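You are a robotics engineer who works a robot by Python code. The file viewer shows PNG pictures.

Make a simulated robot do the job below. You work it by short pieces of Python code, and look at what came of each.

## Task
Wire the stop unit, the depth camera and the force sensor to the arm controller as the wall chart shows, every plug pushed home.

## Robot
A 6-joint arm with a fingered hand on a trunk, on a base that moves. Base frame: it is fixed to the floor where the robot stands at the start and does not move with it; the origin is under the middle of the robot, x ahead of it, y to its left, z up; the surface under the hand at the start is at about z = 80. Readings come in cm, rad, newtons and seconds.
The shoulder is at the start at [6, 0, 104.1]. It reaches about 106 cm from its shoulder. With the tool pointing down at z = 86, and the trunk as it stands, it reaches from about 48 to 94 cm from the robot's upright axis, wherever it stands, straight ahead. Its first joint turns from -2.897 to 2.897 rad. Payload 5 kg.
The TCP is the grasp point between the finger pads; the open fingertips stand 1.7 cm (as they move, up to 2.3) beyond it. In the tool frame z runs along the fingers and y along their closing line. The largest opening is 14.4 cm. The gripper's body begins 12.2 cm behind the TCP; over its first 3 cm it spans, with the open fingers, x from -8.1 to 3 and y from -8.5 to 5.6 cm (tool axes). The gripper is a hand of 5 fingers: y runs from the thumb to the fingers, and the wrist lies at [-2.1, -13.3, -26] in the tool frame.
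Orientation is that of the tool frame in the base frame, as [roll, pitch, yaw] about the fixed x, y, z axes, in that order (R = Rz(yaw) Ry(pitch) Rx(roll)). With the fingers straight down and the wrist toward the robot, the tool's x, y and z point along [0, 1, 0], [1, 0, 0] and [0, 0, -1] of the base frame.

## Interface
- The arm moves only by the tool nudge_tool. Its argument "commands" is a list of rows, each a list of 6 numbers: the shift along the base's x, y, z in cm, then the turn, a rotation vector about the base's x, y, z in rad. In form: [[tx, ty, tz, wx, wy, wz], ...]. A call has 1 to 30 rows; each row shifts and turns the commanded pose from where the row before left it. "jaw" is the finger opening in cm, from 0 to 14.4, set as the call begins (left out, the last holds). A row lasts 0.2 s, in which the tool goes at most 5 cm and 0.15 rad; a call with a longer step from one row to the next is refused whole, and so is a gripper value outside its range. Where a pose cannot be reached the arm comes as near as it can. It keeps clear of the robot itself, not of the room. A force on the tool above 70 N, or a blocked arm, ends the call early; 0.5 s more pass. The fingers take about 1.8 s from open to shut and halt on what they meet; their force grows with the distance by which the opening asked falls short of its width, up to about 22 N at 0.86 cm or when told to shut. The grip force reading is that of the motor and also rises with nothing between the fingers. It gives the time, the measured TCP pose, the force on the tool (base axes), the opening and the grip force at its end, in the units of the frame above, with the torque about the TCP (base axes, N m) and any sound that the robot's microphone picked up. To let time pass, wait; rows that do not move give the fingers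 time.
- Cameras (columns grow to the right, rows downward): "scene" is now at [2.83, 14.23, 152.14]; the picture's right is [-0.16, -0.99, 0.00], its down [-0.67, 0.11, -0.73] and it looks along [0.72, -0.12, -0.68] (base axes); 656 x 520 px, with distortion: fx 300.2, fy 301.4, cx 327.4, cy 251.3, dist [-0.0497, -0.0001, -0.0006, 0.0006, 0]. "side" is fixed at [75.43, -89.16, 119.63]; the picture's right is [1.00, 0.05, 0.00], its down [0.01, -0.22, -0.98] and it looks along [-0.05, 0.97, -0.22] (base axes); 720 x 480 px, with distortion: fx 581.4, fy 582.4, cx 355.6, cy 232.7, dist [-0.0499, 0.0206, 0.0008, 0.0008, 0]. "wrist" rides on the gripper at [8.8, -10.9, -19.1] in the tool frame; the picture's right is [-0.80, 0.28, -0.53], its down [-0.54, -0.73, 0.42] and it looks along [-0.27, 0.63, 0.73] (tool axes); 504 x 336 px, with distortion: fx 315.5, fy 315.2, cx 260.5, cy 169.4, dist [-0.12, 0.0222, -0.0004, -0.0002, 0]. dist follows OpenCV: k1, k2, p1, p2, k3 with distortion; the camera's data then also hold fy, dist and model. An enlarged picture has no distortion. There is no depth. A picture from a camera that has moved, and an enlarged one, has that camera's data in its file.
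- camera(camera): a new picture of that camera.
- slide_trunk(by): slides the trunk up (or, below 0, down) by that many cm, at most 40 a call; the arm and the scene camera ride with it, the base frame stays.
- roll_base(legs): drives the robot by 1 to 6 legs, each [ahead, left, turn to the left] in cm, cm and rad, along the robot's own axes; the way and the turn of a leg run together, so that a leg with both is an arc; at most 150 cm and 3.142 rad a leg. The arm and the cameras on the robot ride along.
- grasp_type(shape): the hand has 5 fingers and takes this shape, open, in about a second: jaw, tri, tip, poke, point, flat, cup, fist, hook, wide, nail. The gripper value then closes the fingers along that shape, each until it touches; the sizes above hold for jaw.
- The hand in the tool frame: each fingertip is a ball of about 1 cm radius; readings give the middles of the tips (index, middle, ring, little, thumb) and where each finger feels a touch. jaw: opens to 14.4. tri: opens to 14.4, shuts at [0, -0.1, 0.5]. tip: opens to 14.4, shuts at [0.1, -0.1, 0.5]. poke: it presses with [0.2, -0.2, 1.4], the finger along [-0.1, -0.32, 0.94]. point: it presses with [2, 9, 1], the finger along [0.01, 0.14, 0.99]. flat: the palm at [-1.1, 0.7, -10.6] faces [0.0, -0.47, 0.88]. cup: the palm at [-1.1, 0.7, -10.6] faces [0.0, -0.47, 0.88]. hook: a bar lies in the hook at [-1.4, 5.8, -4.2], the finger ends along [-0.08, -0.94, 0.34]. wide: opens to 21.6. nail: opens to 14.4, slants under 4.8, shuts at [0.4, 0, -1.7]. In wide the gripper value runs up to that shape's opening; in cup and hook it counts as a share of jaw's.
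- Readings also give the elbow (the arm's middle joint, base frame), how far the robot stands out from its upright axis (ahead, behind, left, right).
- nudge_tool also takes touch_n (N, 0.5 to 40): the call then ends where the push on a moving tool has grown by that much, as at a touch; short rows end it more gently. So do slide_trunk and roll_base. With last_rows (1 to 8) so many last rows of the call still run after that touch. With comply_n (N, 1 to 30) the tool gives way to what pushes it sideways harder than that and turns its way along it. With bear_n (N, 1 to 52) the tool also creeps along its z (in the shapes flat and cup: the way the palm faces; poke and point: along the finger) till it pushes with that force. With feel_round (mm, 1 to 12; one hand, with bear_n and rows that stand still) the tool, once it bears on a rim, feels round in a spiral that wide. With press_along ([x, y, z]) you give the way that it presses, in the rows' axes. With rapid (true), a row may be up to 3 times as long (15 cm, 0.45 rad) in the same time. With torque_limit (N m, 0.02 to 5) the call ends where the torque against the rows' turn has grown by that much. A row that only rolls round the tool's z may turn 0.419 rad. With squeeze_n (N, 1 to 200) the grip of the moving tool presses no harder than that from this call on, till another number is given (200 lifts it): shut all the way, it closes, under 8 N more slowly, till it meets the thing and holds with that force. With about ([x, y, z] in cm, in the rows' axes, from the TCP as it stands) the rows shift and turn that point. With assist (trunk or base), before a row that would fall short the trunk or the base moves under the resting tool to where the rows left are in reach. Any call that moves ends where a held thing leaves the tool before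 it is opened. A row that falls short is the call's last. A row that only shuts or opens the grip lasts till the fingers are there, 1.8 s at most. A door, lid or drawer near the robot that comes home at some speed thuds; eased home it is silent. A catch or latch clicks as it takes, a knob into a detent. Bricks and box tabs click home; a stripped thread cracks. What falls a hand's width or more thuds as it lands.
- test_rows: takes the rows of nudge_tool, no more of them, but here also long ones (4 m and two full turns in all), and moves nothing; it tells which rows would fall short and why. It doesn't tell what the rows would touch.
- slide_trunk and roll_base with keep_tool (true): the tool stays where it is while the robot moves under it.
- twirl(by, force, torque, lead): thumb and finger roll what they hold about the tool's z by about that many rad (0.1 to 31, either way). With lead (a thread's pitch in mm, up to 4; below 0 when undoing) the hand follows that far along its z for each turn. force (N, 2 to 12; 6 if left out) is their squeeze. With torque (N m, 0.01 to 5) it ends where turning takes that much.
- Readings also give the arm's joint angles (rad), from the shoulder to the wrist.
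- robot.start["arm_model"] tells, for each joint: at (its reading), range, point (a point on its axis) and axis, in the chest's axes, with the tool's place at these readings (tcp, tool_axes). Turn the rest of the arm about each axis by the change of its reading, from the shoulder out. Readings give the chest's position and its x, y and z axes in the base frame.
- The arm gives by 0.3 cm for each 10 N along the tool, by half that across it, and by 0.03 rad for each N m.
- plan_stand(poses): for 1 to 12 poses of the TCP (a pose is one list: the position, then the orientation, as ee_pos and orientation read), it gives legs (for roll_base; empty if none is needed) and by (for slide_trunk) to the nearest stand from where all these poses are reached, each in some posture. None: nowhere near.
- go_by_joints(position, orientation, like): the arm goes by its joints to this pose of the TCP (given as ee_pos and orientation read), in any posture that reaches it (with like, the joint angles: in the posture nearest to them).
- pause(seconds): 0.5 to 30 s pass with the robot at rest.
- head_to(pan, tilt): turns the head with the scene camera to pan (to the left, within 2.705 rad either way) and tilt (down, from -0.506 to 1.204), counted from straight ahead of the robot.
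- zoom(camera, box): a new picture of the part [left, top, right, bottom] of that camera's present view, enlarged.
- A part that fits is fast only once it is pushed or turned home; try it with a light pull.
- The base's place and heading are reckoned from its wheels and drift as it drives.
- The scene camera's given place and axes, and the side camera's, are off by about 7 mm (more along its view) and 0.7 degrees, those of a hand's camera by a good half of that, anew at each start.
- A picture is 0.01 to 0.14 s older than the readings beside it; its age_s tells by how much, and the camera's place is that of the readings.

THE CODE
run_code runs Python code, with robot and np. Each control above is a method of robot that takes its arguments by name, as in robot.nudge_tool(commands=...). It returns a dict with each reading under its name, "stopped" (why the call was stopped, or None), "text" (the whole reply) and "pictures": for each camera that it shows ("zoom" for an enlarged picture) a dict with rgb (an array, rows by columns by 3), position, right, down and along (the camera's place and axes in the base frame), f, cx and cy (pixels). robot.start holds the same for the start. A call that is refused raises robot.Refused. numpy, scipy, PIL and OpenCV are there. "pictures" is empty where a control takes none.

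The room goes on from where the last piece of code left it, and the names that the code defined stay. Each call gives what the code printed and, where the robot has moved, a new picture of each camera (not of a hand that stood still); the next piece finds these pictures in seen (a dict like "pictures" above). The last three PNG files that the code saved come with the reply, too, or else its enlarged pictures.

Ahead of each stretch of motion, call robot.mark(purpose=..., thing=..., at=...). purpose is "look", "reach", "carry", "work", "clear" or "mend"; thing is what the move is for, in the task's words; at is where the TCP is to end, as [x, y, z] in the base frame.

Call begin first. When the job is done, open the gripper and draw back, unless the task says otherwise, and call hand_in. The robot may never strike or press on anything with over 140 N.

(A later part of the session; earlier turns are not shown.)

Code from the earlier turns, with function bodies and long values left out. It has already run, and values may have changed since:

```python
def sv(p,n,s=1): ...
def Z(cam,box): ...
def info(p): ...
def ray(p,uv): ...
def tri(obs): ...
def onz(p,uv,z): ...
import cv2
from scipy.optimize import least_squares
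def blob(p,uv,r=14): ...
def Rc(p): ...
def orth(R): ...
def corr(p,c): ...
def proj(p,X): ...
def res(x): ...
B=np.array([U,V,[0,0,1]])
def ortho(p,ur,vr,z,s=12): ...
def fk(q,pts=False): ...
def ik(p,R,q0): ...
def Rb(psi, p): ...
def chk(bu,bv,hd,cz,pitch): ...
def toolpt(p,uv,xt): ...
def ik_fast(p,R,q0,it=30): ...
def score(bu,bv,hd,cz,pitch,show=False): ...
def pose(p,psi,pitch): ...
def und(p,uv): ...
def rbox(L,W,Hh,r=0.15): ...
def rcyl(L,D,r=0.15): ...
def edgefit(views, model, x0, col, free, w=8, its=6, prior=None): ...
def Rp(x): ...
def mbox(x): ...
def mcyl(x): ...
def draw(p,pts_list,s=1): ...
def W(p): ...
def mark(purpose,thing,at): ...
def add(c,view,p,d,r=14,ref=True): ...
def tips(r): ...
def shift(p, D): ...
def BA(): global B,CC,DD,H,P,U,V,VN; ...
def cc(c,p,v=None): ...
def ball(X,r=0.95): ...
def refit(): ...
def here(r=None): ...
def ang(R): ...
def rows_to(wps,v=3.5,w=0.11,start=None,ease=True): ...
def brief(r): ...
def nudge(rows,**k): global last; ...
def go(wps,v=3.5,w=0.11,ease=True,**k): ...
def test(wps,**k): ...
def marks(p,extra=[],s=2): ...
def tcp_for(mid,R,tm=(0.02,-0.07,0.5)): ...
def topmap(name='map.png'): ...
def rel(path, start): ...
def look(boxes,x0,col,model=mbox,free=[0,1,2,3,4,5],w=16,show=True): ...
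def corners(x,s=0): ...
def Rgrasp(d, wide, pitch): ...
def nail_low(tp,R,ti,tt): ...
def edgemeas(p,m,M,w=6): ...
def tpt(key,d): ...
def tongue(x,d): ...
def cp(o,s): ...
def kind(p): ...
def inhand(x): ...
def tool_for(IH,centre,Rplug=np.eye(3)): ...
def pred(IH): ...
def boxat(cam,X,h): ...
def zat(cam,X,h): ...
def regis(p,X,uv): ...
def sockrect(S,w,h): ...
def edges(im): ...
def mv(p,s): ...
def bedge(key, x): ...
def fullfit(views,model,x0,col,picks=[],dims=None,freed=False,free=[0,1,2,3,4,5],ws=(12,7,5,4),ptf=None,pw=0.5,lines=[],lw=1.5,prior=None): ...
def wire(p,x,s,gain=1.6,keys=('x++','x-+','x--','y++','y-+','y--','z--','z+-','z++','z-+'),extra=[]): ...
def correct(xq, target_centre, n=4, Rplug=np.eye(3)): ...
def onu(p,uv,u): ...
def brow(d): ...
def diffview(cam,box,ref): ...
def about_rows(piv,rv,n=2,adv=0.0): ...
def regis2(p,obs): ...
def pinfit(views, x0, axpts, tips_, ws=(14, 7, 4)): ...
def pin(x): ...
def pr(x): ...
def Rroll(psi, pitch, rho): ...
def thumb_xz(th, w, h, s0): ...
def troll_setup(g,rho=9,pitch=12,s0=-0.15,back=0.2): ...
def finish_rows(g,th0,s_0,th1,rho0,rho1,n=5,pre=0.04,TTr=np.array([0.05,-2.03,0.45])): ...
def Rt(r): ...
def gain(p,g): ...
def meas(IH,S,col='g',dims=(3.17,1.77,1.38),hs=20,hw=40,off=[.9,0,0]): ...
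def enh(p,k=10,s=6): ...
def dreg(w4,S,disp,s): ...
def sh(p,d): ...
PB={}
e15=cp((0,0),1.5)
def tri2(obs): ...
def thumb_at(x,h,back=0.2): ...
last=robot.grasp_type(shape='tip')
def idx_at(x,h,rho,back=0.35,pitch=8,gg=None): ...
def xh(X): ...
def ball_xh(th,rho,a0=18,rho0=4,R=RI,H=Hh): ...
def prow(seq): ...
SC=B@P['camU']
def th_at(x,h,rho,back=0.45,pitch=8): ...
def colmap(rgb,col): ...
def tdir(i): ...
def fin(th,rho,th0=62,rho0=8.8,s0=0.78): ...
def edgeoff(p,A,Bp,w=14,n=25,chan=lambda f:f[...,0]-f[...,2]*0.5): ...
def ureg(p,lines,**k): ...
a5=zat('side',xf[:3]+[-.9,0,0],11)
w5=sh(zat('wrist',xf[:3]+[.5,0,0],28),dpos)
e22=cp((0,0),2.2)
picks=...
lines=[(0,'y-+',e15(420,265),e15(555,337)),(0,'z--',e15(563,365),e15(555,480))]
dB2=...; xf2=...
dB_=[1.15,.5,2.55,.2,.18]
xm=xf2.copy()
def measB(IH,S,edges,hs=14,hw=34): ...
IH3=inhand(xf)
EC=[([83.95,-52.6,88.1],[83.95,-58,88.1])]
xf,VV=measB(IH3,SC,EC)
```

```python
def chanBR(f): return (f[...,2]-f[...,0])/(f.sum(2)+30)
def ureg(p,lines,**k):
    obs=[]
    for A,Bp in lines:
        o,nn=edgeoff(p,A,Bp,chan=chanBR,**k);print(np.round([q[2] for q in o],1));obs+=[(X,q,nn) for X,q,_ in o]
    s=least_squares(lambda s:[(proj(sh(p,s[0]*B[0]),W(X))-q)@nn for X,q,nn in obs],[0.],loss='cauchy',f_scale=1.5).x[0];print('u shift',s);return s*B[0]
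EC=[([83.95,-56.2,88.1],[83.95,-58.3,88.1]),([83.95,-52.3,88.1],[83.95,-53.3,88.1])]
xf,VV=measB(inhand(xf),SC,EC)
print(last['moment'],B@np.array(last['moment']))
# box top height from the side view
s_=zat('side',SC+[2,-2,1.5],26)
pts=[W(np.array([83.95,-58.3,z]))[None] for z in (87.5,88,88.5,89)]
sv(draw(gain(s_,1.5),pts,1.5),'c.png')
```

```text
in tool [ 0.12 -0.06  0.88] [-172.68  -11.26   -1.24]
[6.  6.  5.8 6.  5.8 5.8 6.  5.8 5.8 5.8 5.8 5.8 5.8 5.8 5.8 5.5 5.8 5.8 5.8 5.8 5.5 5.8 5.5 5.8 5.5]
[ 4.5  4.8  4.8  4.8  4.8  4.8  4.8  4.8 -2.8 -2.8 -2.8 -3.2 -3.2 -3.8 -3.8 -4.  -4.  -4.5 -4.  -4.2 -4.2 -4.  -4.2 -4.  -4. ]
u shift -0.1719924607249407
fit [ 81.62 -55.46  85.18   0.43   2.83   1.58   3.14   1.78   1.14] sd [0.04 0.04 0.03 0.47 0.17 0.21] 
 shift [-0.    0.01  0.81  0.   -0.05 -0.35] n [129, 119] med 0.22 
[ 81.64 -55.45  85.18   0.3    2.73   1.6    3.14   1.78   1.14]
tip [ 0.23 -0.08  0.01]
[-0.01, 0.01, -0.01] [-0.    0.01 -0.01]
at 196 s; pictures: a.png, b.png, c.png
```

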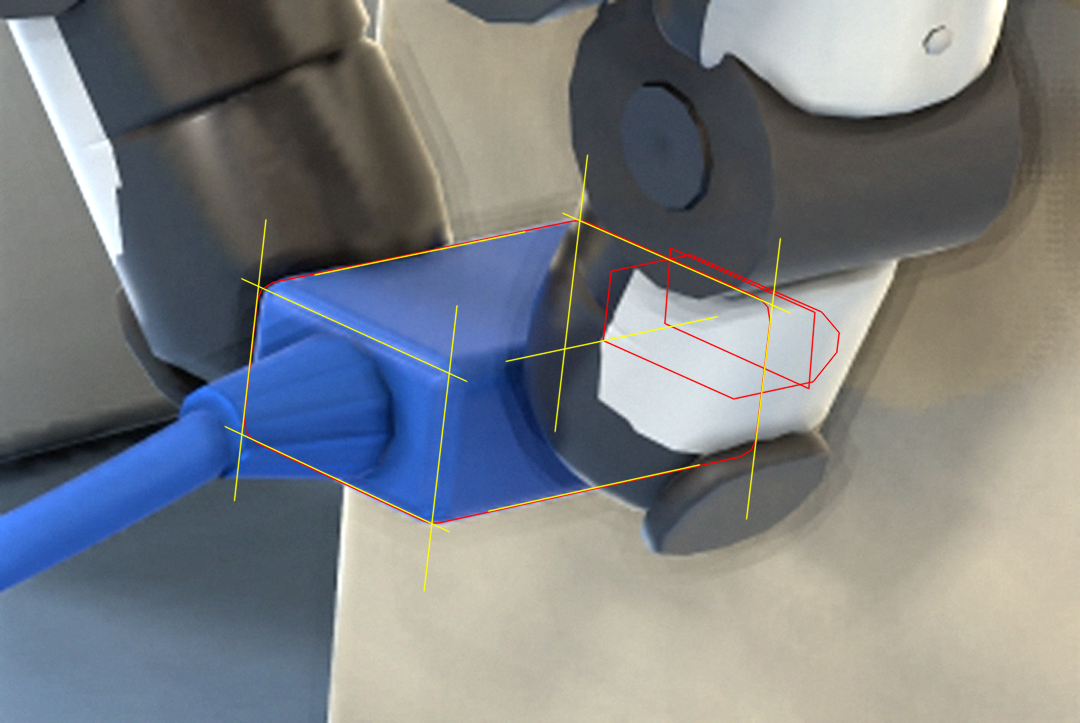

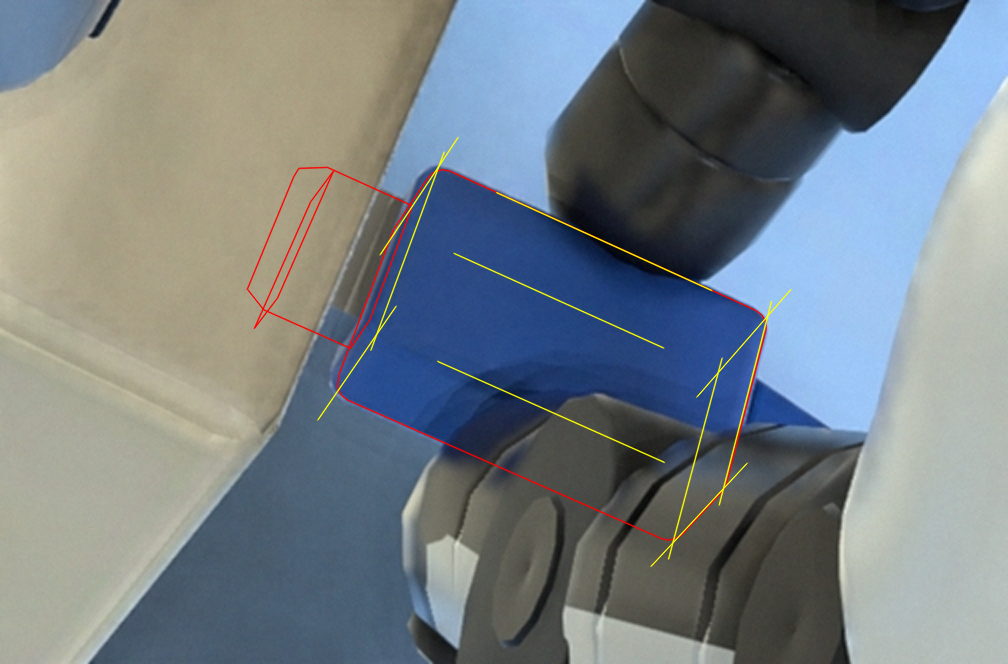

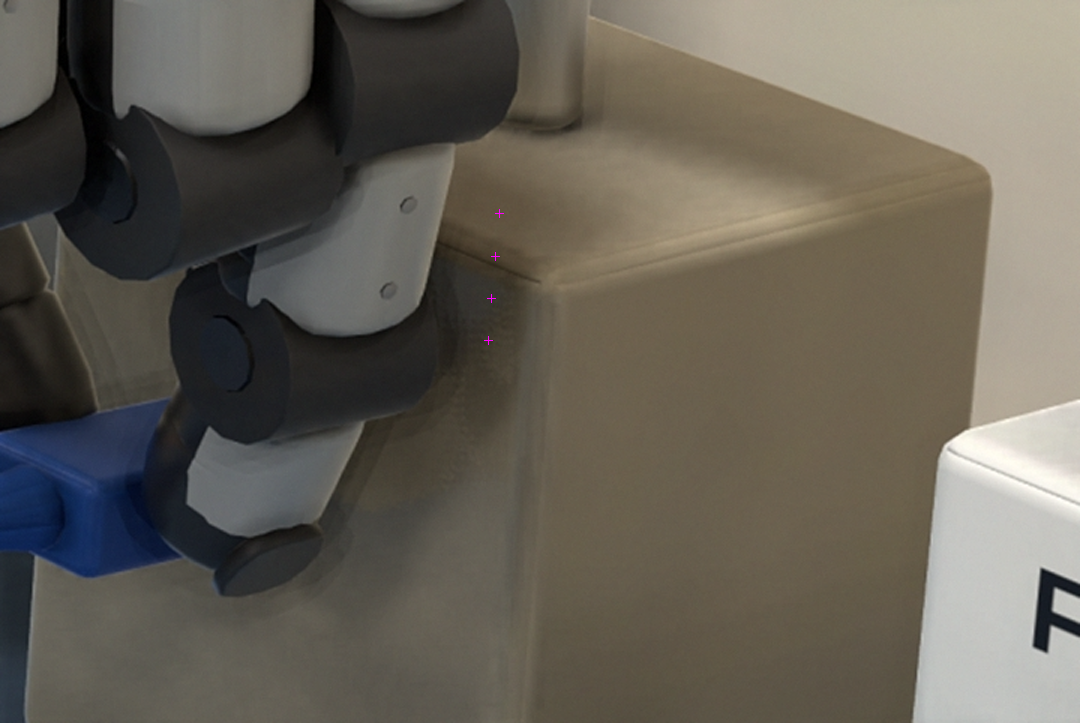

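```python
EC=[([83.95,-56.2,88.3],[83.95,-58.3,88.3])]
IH3=inhand(xf)
nudge([brow((0,.14,-.12)),[0]*6]+[brow((.1,0,0))]*8,touch_n=5)
xf,VV=measB(IH3,SC,EC)
```

```text
in tool [ 0.11 -0.05  0.87] [-172.55  -11.36   -1.23]
t 197.4 stop stopped in row 7: the force on the tool changed by as much as was asked; the commanded pose now lies on the row's line, as far along as the tool got | p [ 81.39 -55.28  85.99] ang [0.7  8.66 6.83] F [-2.28  0.12  0.3 ] w 1.51 gf 10.1
   tips [0.2, 1.76, 0.67] [0.09, -1.75, 0.42] q [0.243, 0.728, 0.0, 1.016, -1.159, 1.358, 1.22]
   > touch: [[0.08, 0.88, 0.5], -, -, -, [0.04, -0.93, 0.52]]
   > joints allow a turn about the tool's z of: [0.349, -0.873]
   > stopped in row 7: the force on the tool changed by as much as was asked; the commanded pose now lies on the row's line, as far along as the tool got
[9.  9.2 9.  8.8 9.2 9.  9.2 9.  8.8 9.  9.  9.  8.8 8.8 9.  8.8 9.  8.8 9.  8.8 8.8 8.5 8.5 8.  8.5]
u shift -0.2891483178911462
fit [ 81.71 -55.37  85.09   0.77   0.34  -0.68   3.14   1.78   1.14] sd [0.04 0.04 0.03 0.49 0.18 0.21] 
 shift [-0.    0.01  0.72  0.   -0.03 -0.39] n [127, 123] med 0.24 
[ 81.63 -55.32  85.14   0.43   2.83   1.58   3.14   1.78   1.14]
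tip [ 0.31 -0.09  0.03]
at 197 s; pictures: scene, wrist, side, a.png, b.png
```

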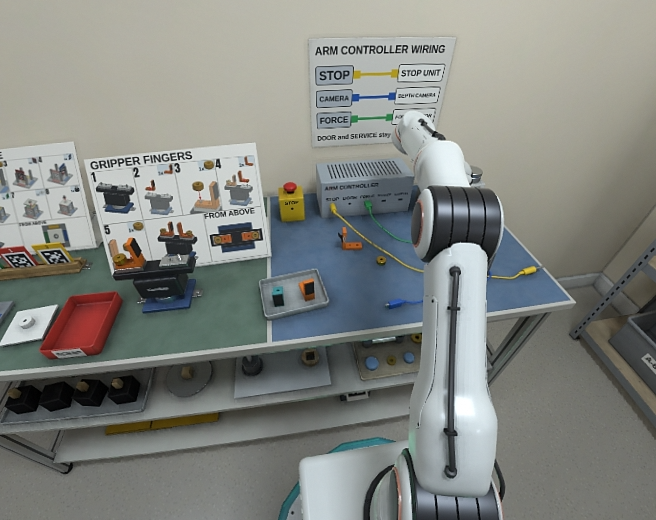

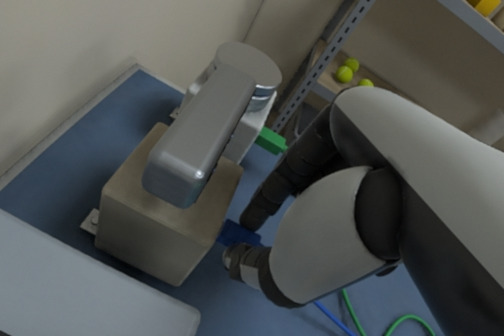

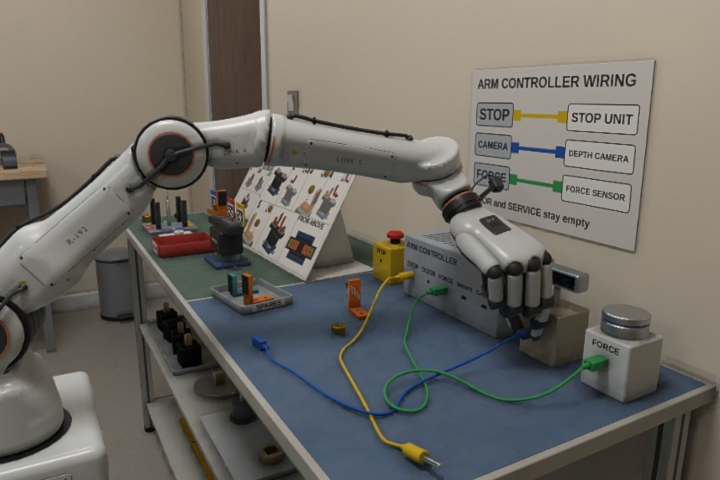

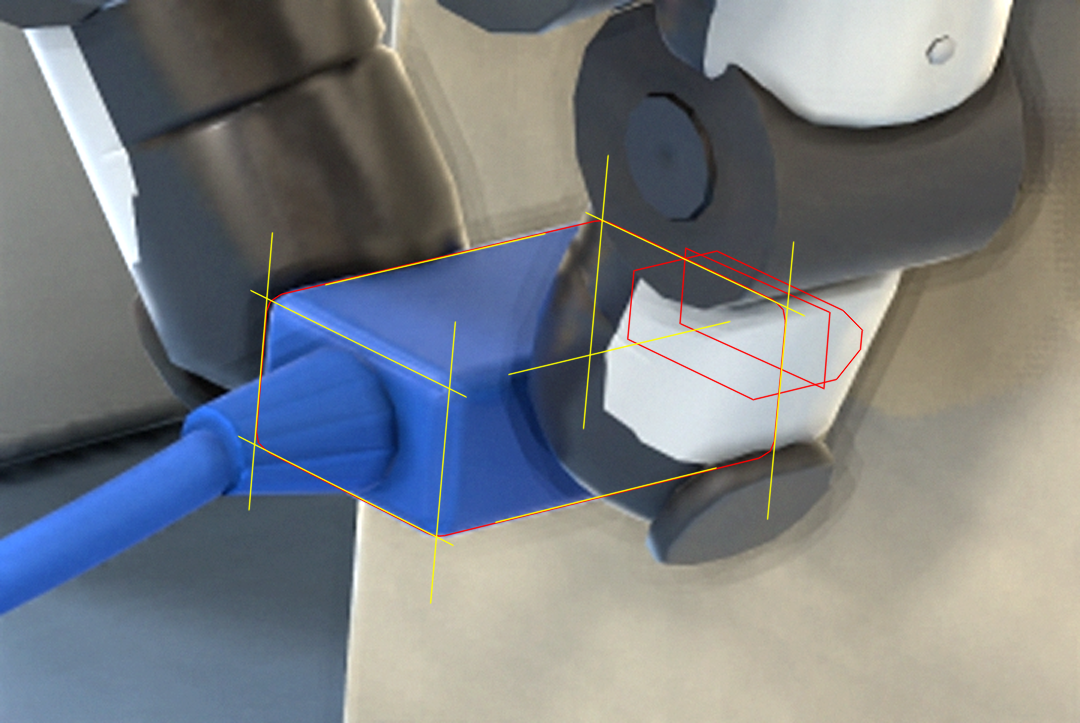

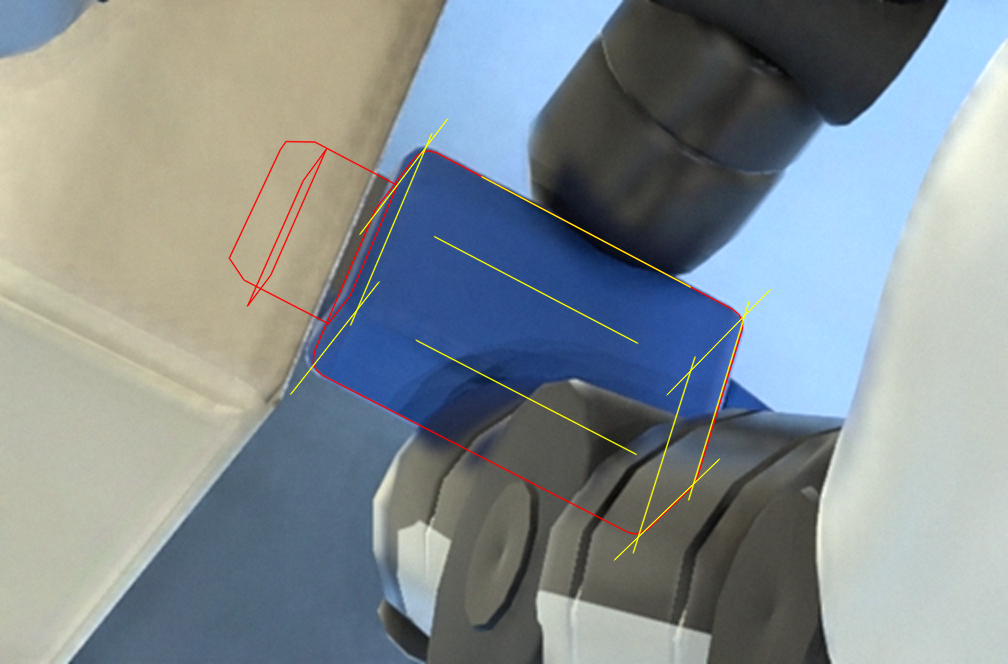

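```python
IH3=inhand(xf)
nudge([[0]*6]+[brow((.125,0,-.008))]*13,touch_n=17,squeeze_n=18,jaw=0)
def sideB(IH,S,x_prev=None):
    xq=np.r_[pred(IH),3.14,1.78,1.14] if x_prev is None else x_prev.copy()
    a=zat('side',S+[-1.8,0,0],16)
    x0=xq.copy();x0[1]=S[1];x0[5]=0
    xf,VV,_=fullfit([gain(a,1.8)],mbox,x0,'b',ws=(25,12,8,6),free=[0,2,3,4])
    sv(wire(VV[0],xf,1.5,1.2,extra=[sockrect(S,1.3,.55)]),'a.png');print('gap',S[0]-xf[0]-1.58);return xf
xf=sideB(IH3,SC)
sv(gain(zat('wrist',SC+[-1.5,0,0],40),2.0),'b.png',2)
```

```text
in tool [ 0.18 -0.01  0.94] [-172.61   -9.16    1.35]
t 200.6 stop stopped in row 13: the force on the tool changed by as much as was asked; the commanded pose now lies on the row's line, as far along as the tool got | p [ 82.27 -55.32  86.03] ang [-0.16  8.77  6.77] F [-5.95 -0.65  1.4 ] w 1.24 gf 18.1
   tips [0.2, 1.76, 0.67] [-0.3, -1.6, 0.28] q [0.237, 0.771, 0.0, 0.948, -1.168, 1.396, 1.199]
   > touch: [[0.06, 0.92, 0.54], -, -, -, [-0.39, -0.81, 0.53]]
   > joints allow a turn about the tool's z of: [0.349, -1.047]
   > heard: snap
   > stopped in row 13: the force on the tool changed by as much as was asked; the commanded pose now lies on the row's line, as far along as the tool got
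fit [ 82.52 -55.32  84.97  -2.25  -2.32   0.     3.14   1.78   1.14] sd [0.04 0.03 0.62 0.25] 
 shift [-0.   -0.    2.43] n [139] med 0.45 
gap -0.1536734196887739
at 201 s; pictures: scene, wrist, side, a.png, b.png
```

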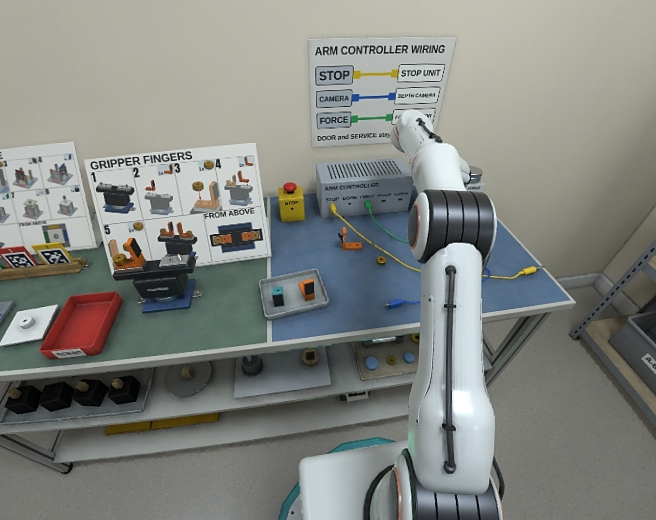

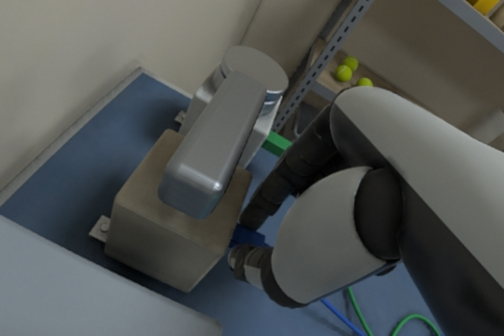

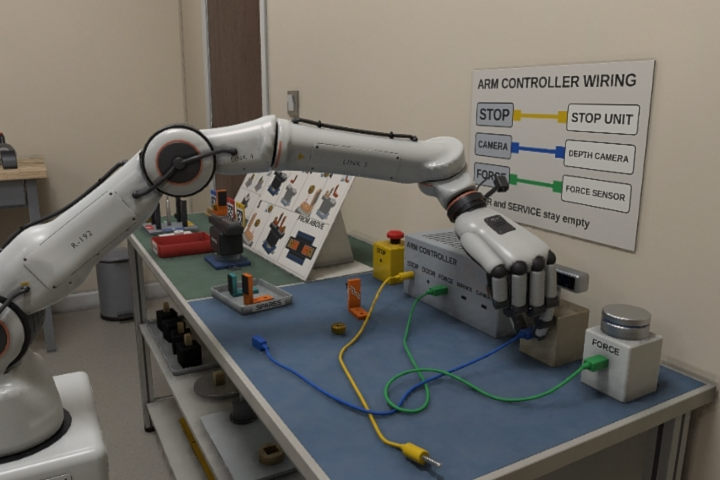

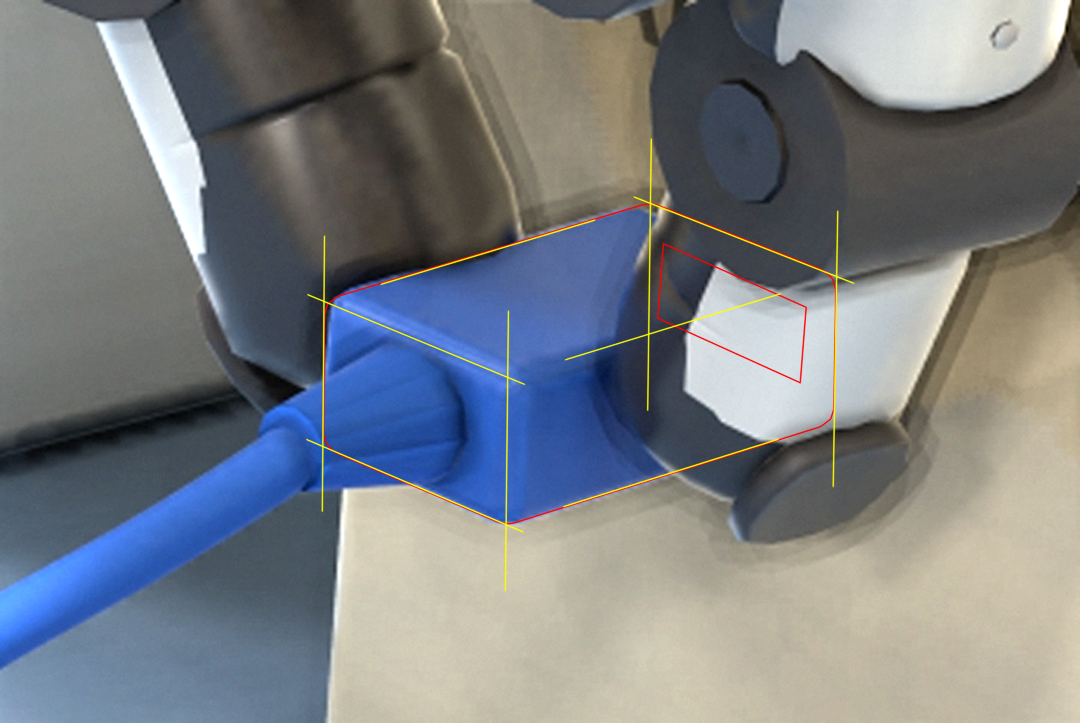

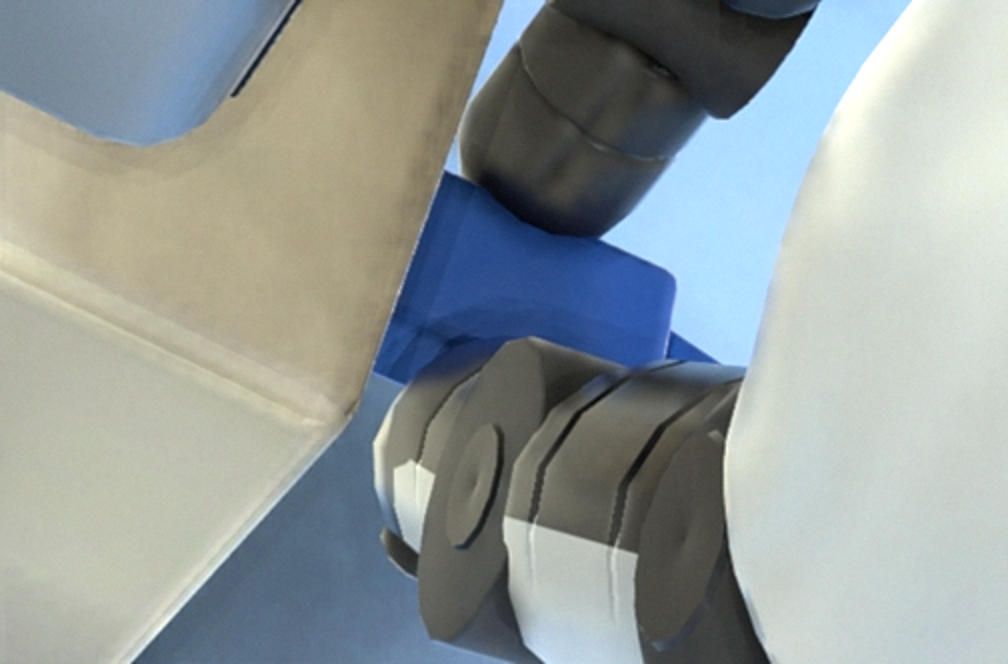

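```python
mark('work','light pull on blue plug in the depth camera',here()[0]+[-.45,0,0])
nudge([brow((-.15,0,0))]*3+[[0]*6]*3)
print(B@np.array(last['mean force']))
xf=sideB(IH3,SC,xf)
g=PB['B2'].copy();V2=[zat('side',g[:3],18),zat('scene',g[:3],13)]
xb,VV,_=fullfit(V2,mbox,g,'b',ws=(25,15,9,5,4))
sv(np.hstack([cv2.resize(wire(p,xb,1,1.5),(660,480)) for p in VV]),'b.png')
s_=zat('side',np.array([62,-48,81.]),95);sv(gain(s_,1.6),'c.png',1.5)
```

```text
t 201.9 stop None | p [ 82.05 -55.21  85.83] ang [0.51 8.89 6.83] F [ 3.83 -2.74  1.4 ] w 1.25 gf 18.3
   tips [0.24, 1.69, 0.55] [-0.01, -1.69, 0.37] q [0.237, 0.749, 0.0, 0.984, -1.164, 1.37, 1.216]
   > mean force: [3.32, -0.37, 0.97]
   > touch: [[0.18, 0.99, 0.57], -, -, -, [-0.06, -0.72, 0.49]]
   > joints allow a turn about the tool's z of: [0.349, -1.047]
[ 2.62 -2.07  0.97]
fit [ 82.22 -55.32  84.96  -0.96  -2.87   0.     3.14   1.78   1.14] sd [0.04 0.03 0.57 0.26] 
 shift [-0.   -0.    0.17] n [131] med 0.36 
gap 0.1456886833976352
fit [ 47.15 -29.94  80.99  -0.     0.07  98.1    3.13   1.16   1.75] sd [0.04 0.08 0.04 0.33 0.21 0.2 ] 
 shift [-0.    0.    0.22  0.01 -0.02  0.73] n [143, 137] med 0.17
at 202 s; pictures: scene, wrist, side, a.png, b.png, c.png
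```

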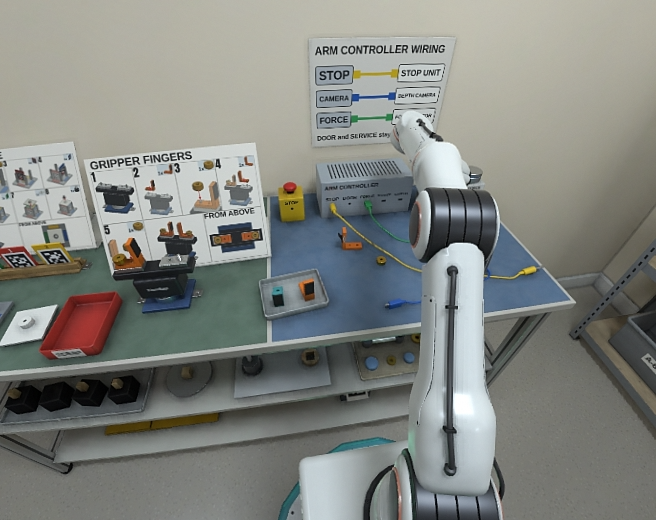

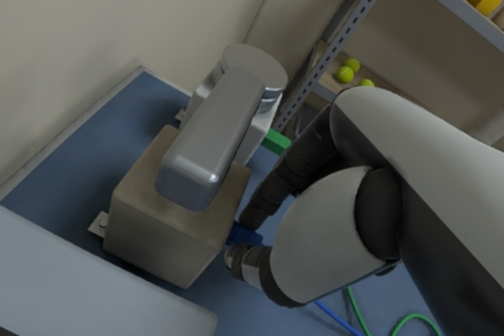

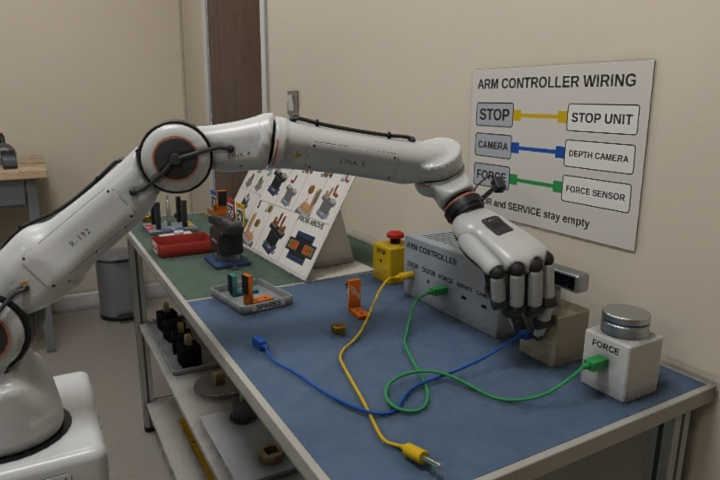

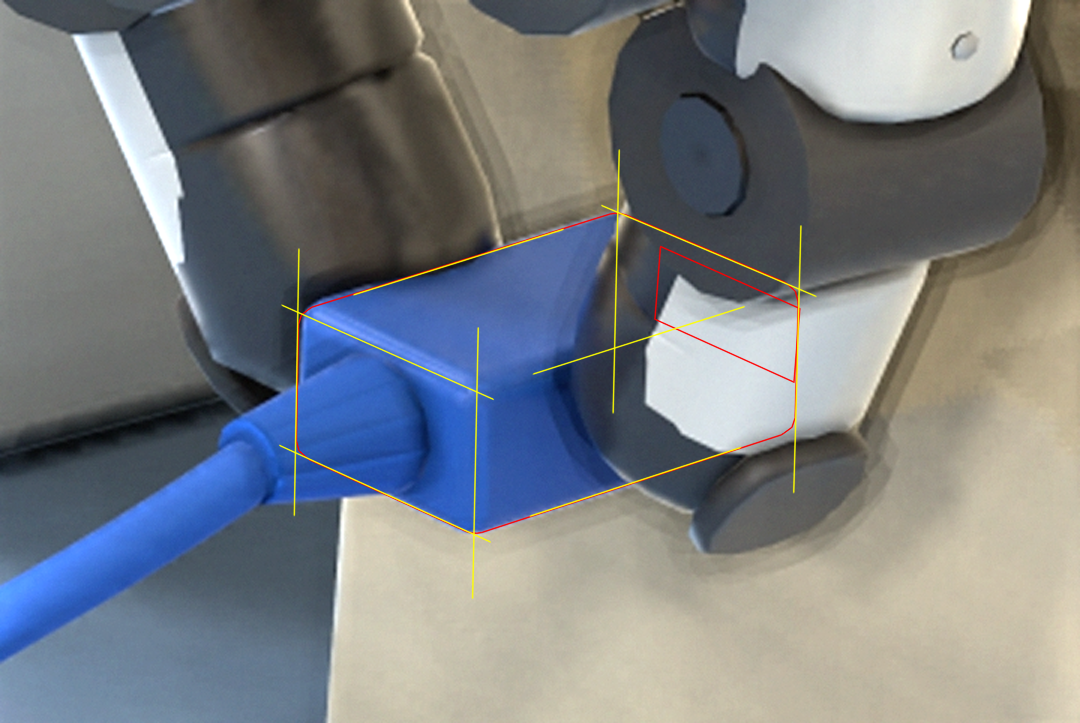

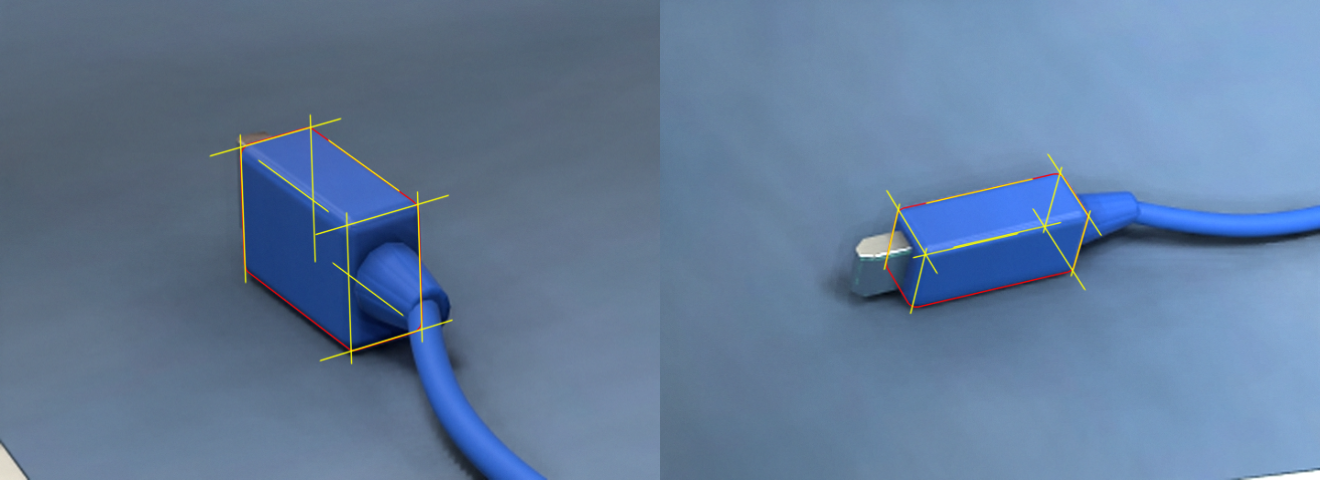

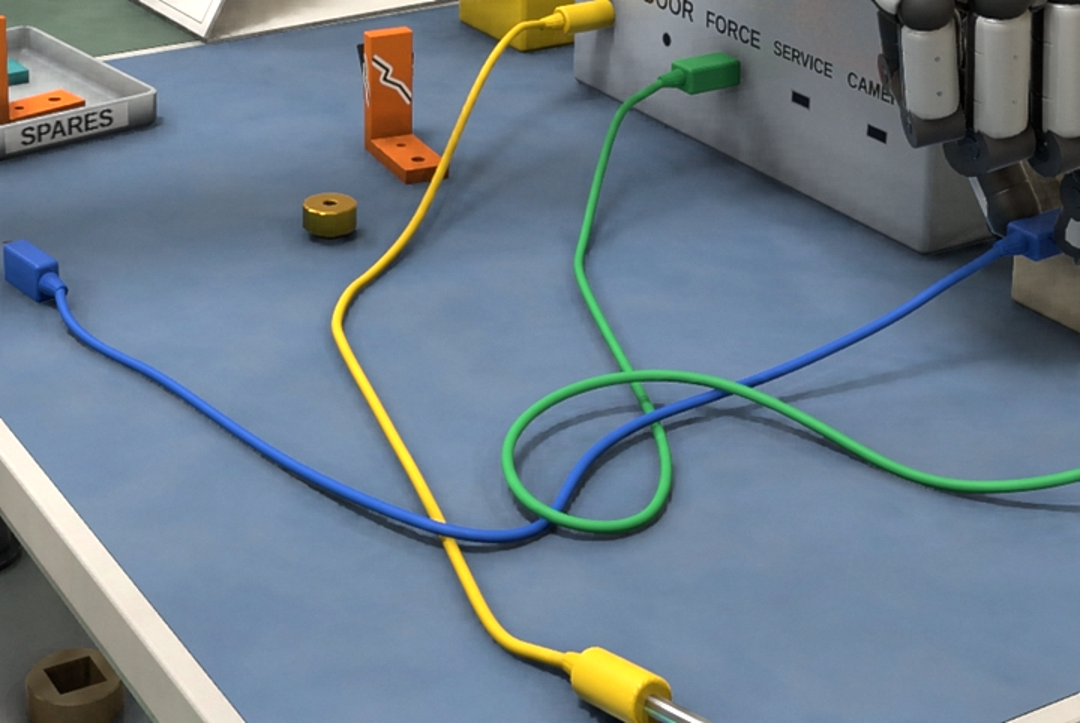

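```python
sv(gain(zat('wrist',SC+[-1.5,0,0],40),2.0),'c.png',2)
xs=xf.copy();xs[1]+=.1;xs[5]=-2
xf,VV=measB(inhand(xs),SC,EC,hs=16,hw=36)
print('gap',SC[0]-xf[0]-1.58)
```

```text
in tool [ 0.04 -0.09  0.88] [-174.57   -6.32    2.84]
[9.  9.2 9.5 9.2 9.5 9.2 9.  9.2 9.2 9.2 9.2 9.2 9.2 9.  9.2 9.  9.  8.8 9.  9.  8.8 9.  8.8 8.8 8.5]
u shift -0.2997381433662573
fit [ 82.21 -55.34  84.96  -1.23  -3.34  -0.76   3.14   1.78   1.14] sd [0.04 0.04 0.03 0.49 0.23 0.28] 
 shift [-0.    0.01  0.19  0.   -0.05 -0.33] n [127, 53] med 0.28 
[ 82.22 -55.22  84.96  -0.96  -2.87  -2.     3.14   1.78   1.14]
tip [ 0.82 -0.05  0.07]
gap 0.14772989239415146
at 202 s; pictures: c.png, a.png, b.png
```

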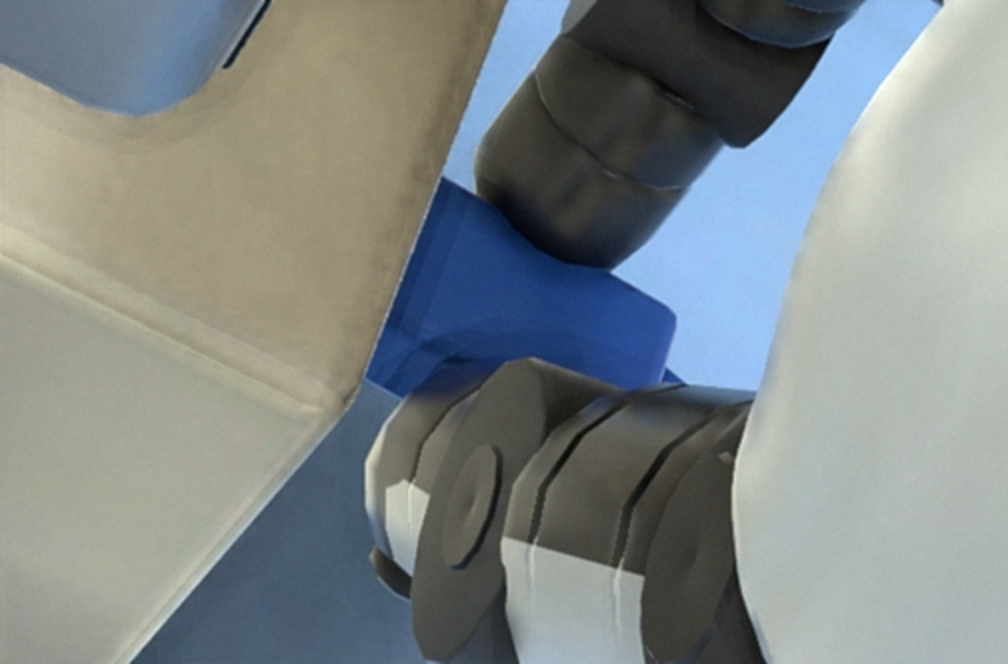

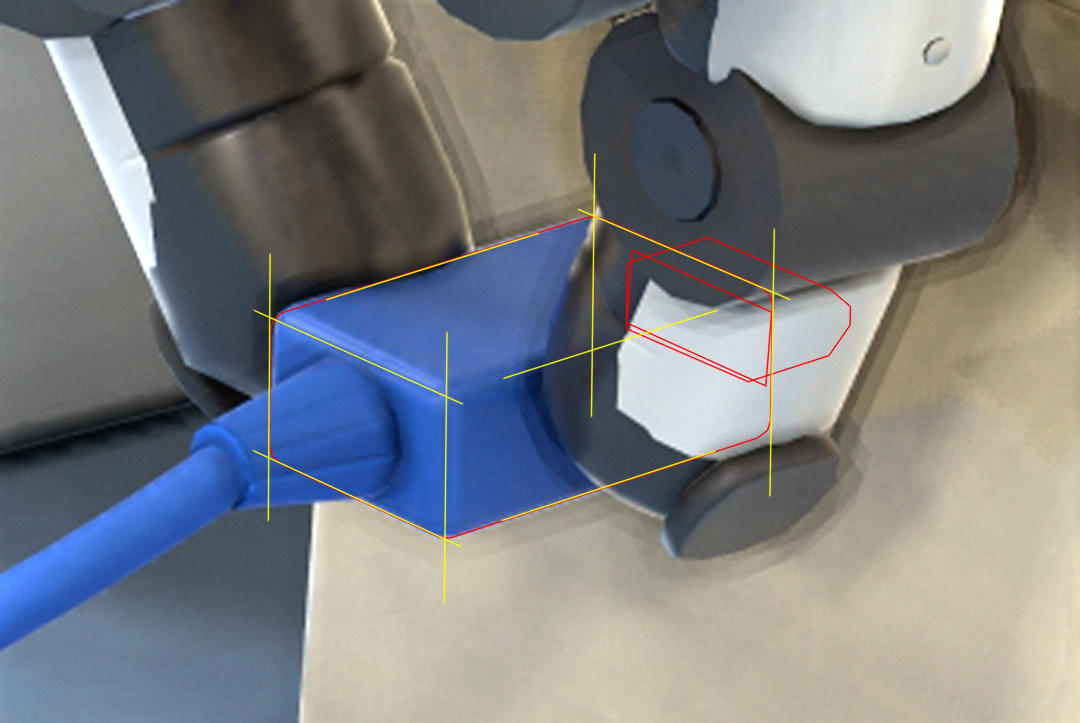

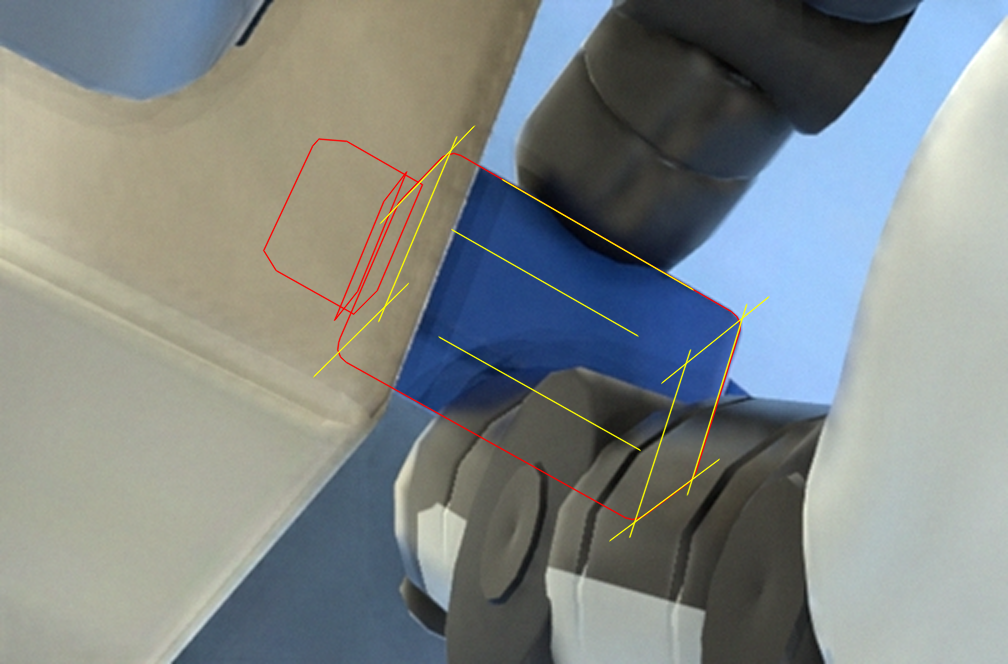

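```python
mark('work','seat blue plug in the depth camera',here()[0]+[.5,-.05,.08])
IH3=inhand(xf)
nudge([brow((.15,-.06,.08)),brow((.15,0,.02)),brow((.15,0,0)),brow((.1,0,0))]+[[0]*6]*2)
print(B@np.array(last['mean force']))
sv(gain(zat('wrist',SC+[-1.5,0,0],40),2.0),'c.png',2)
xs=xf.copy();xs[0]+=.1;xs[4]=-1;xs[5]=0;xs[2]=85.03
xf,VV=measB(inhand(xs),SC,EC,hs=16,hw=36)
print('gap',SC[0]-xf[0]-1.58)
```

```text
in tool [0.03 0.03 0.89] [-174.65   -5.71    1.66]
t 203.2 stop None | p [ 82.21 -55.41  85.86] ang [0.2  8.71 6.72] F [-4.72 -1.89  0.9 ] w 1.24 gf 18.5
   tips [0.09, 1.76, 0.59] [-0.35, -1.58, 0.3] q [0.237, 0.768, 0.0, 0.951, -1.164, 1.391, 1.197]
   > mean force: [-3.01, -3.81, 0.35]
   > touch: [[0.1, 0.99, 0.49], -, -, -, [-0.28, -0.8, 0.41]]
   > joints allow a turn about the tool's z of: [0.349, -1.047]
[-4.57 -1.64  0.35]
in tool [-0.03 -0.17  0.82] [-174.56   -7.74    0.32]
[6.2 6.2 6.2 6.2 6.2 6.5 6.5 6.2 6.5 6.2 6.2 6.  6.5 6.  6.2 6.5 6.2 6.2 6.2 6.2 5.8 5.8 6.2 6.2 6.2]
u shift -0.20704936254716264
fit [ 82.26 -55.49  85.07  -2.17  -0.44   3.36   3.14   1.78   1.14] sd [0.04 0.04 0.03 0.56 0.24 0.3 ] 
 shift [-0.    0.01  0.96  0.   -0.15 -0.11] n [134, 49] med 0.31 
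[ 82.31 -55.34  85.03  -1.23  -1.     0.     3.14   1.78   1.14]
tip [ 0.87 -0.02  0.05]
gap 0.09933295717178048
at 203 s; pictures: scene, wrist, side, c.png, a.png, b.png
```

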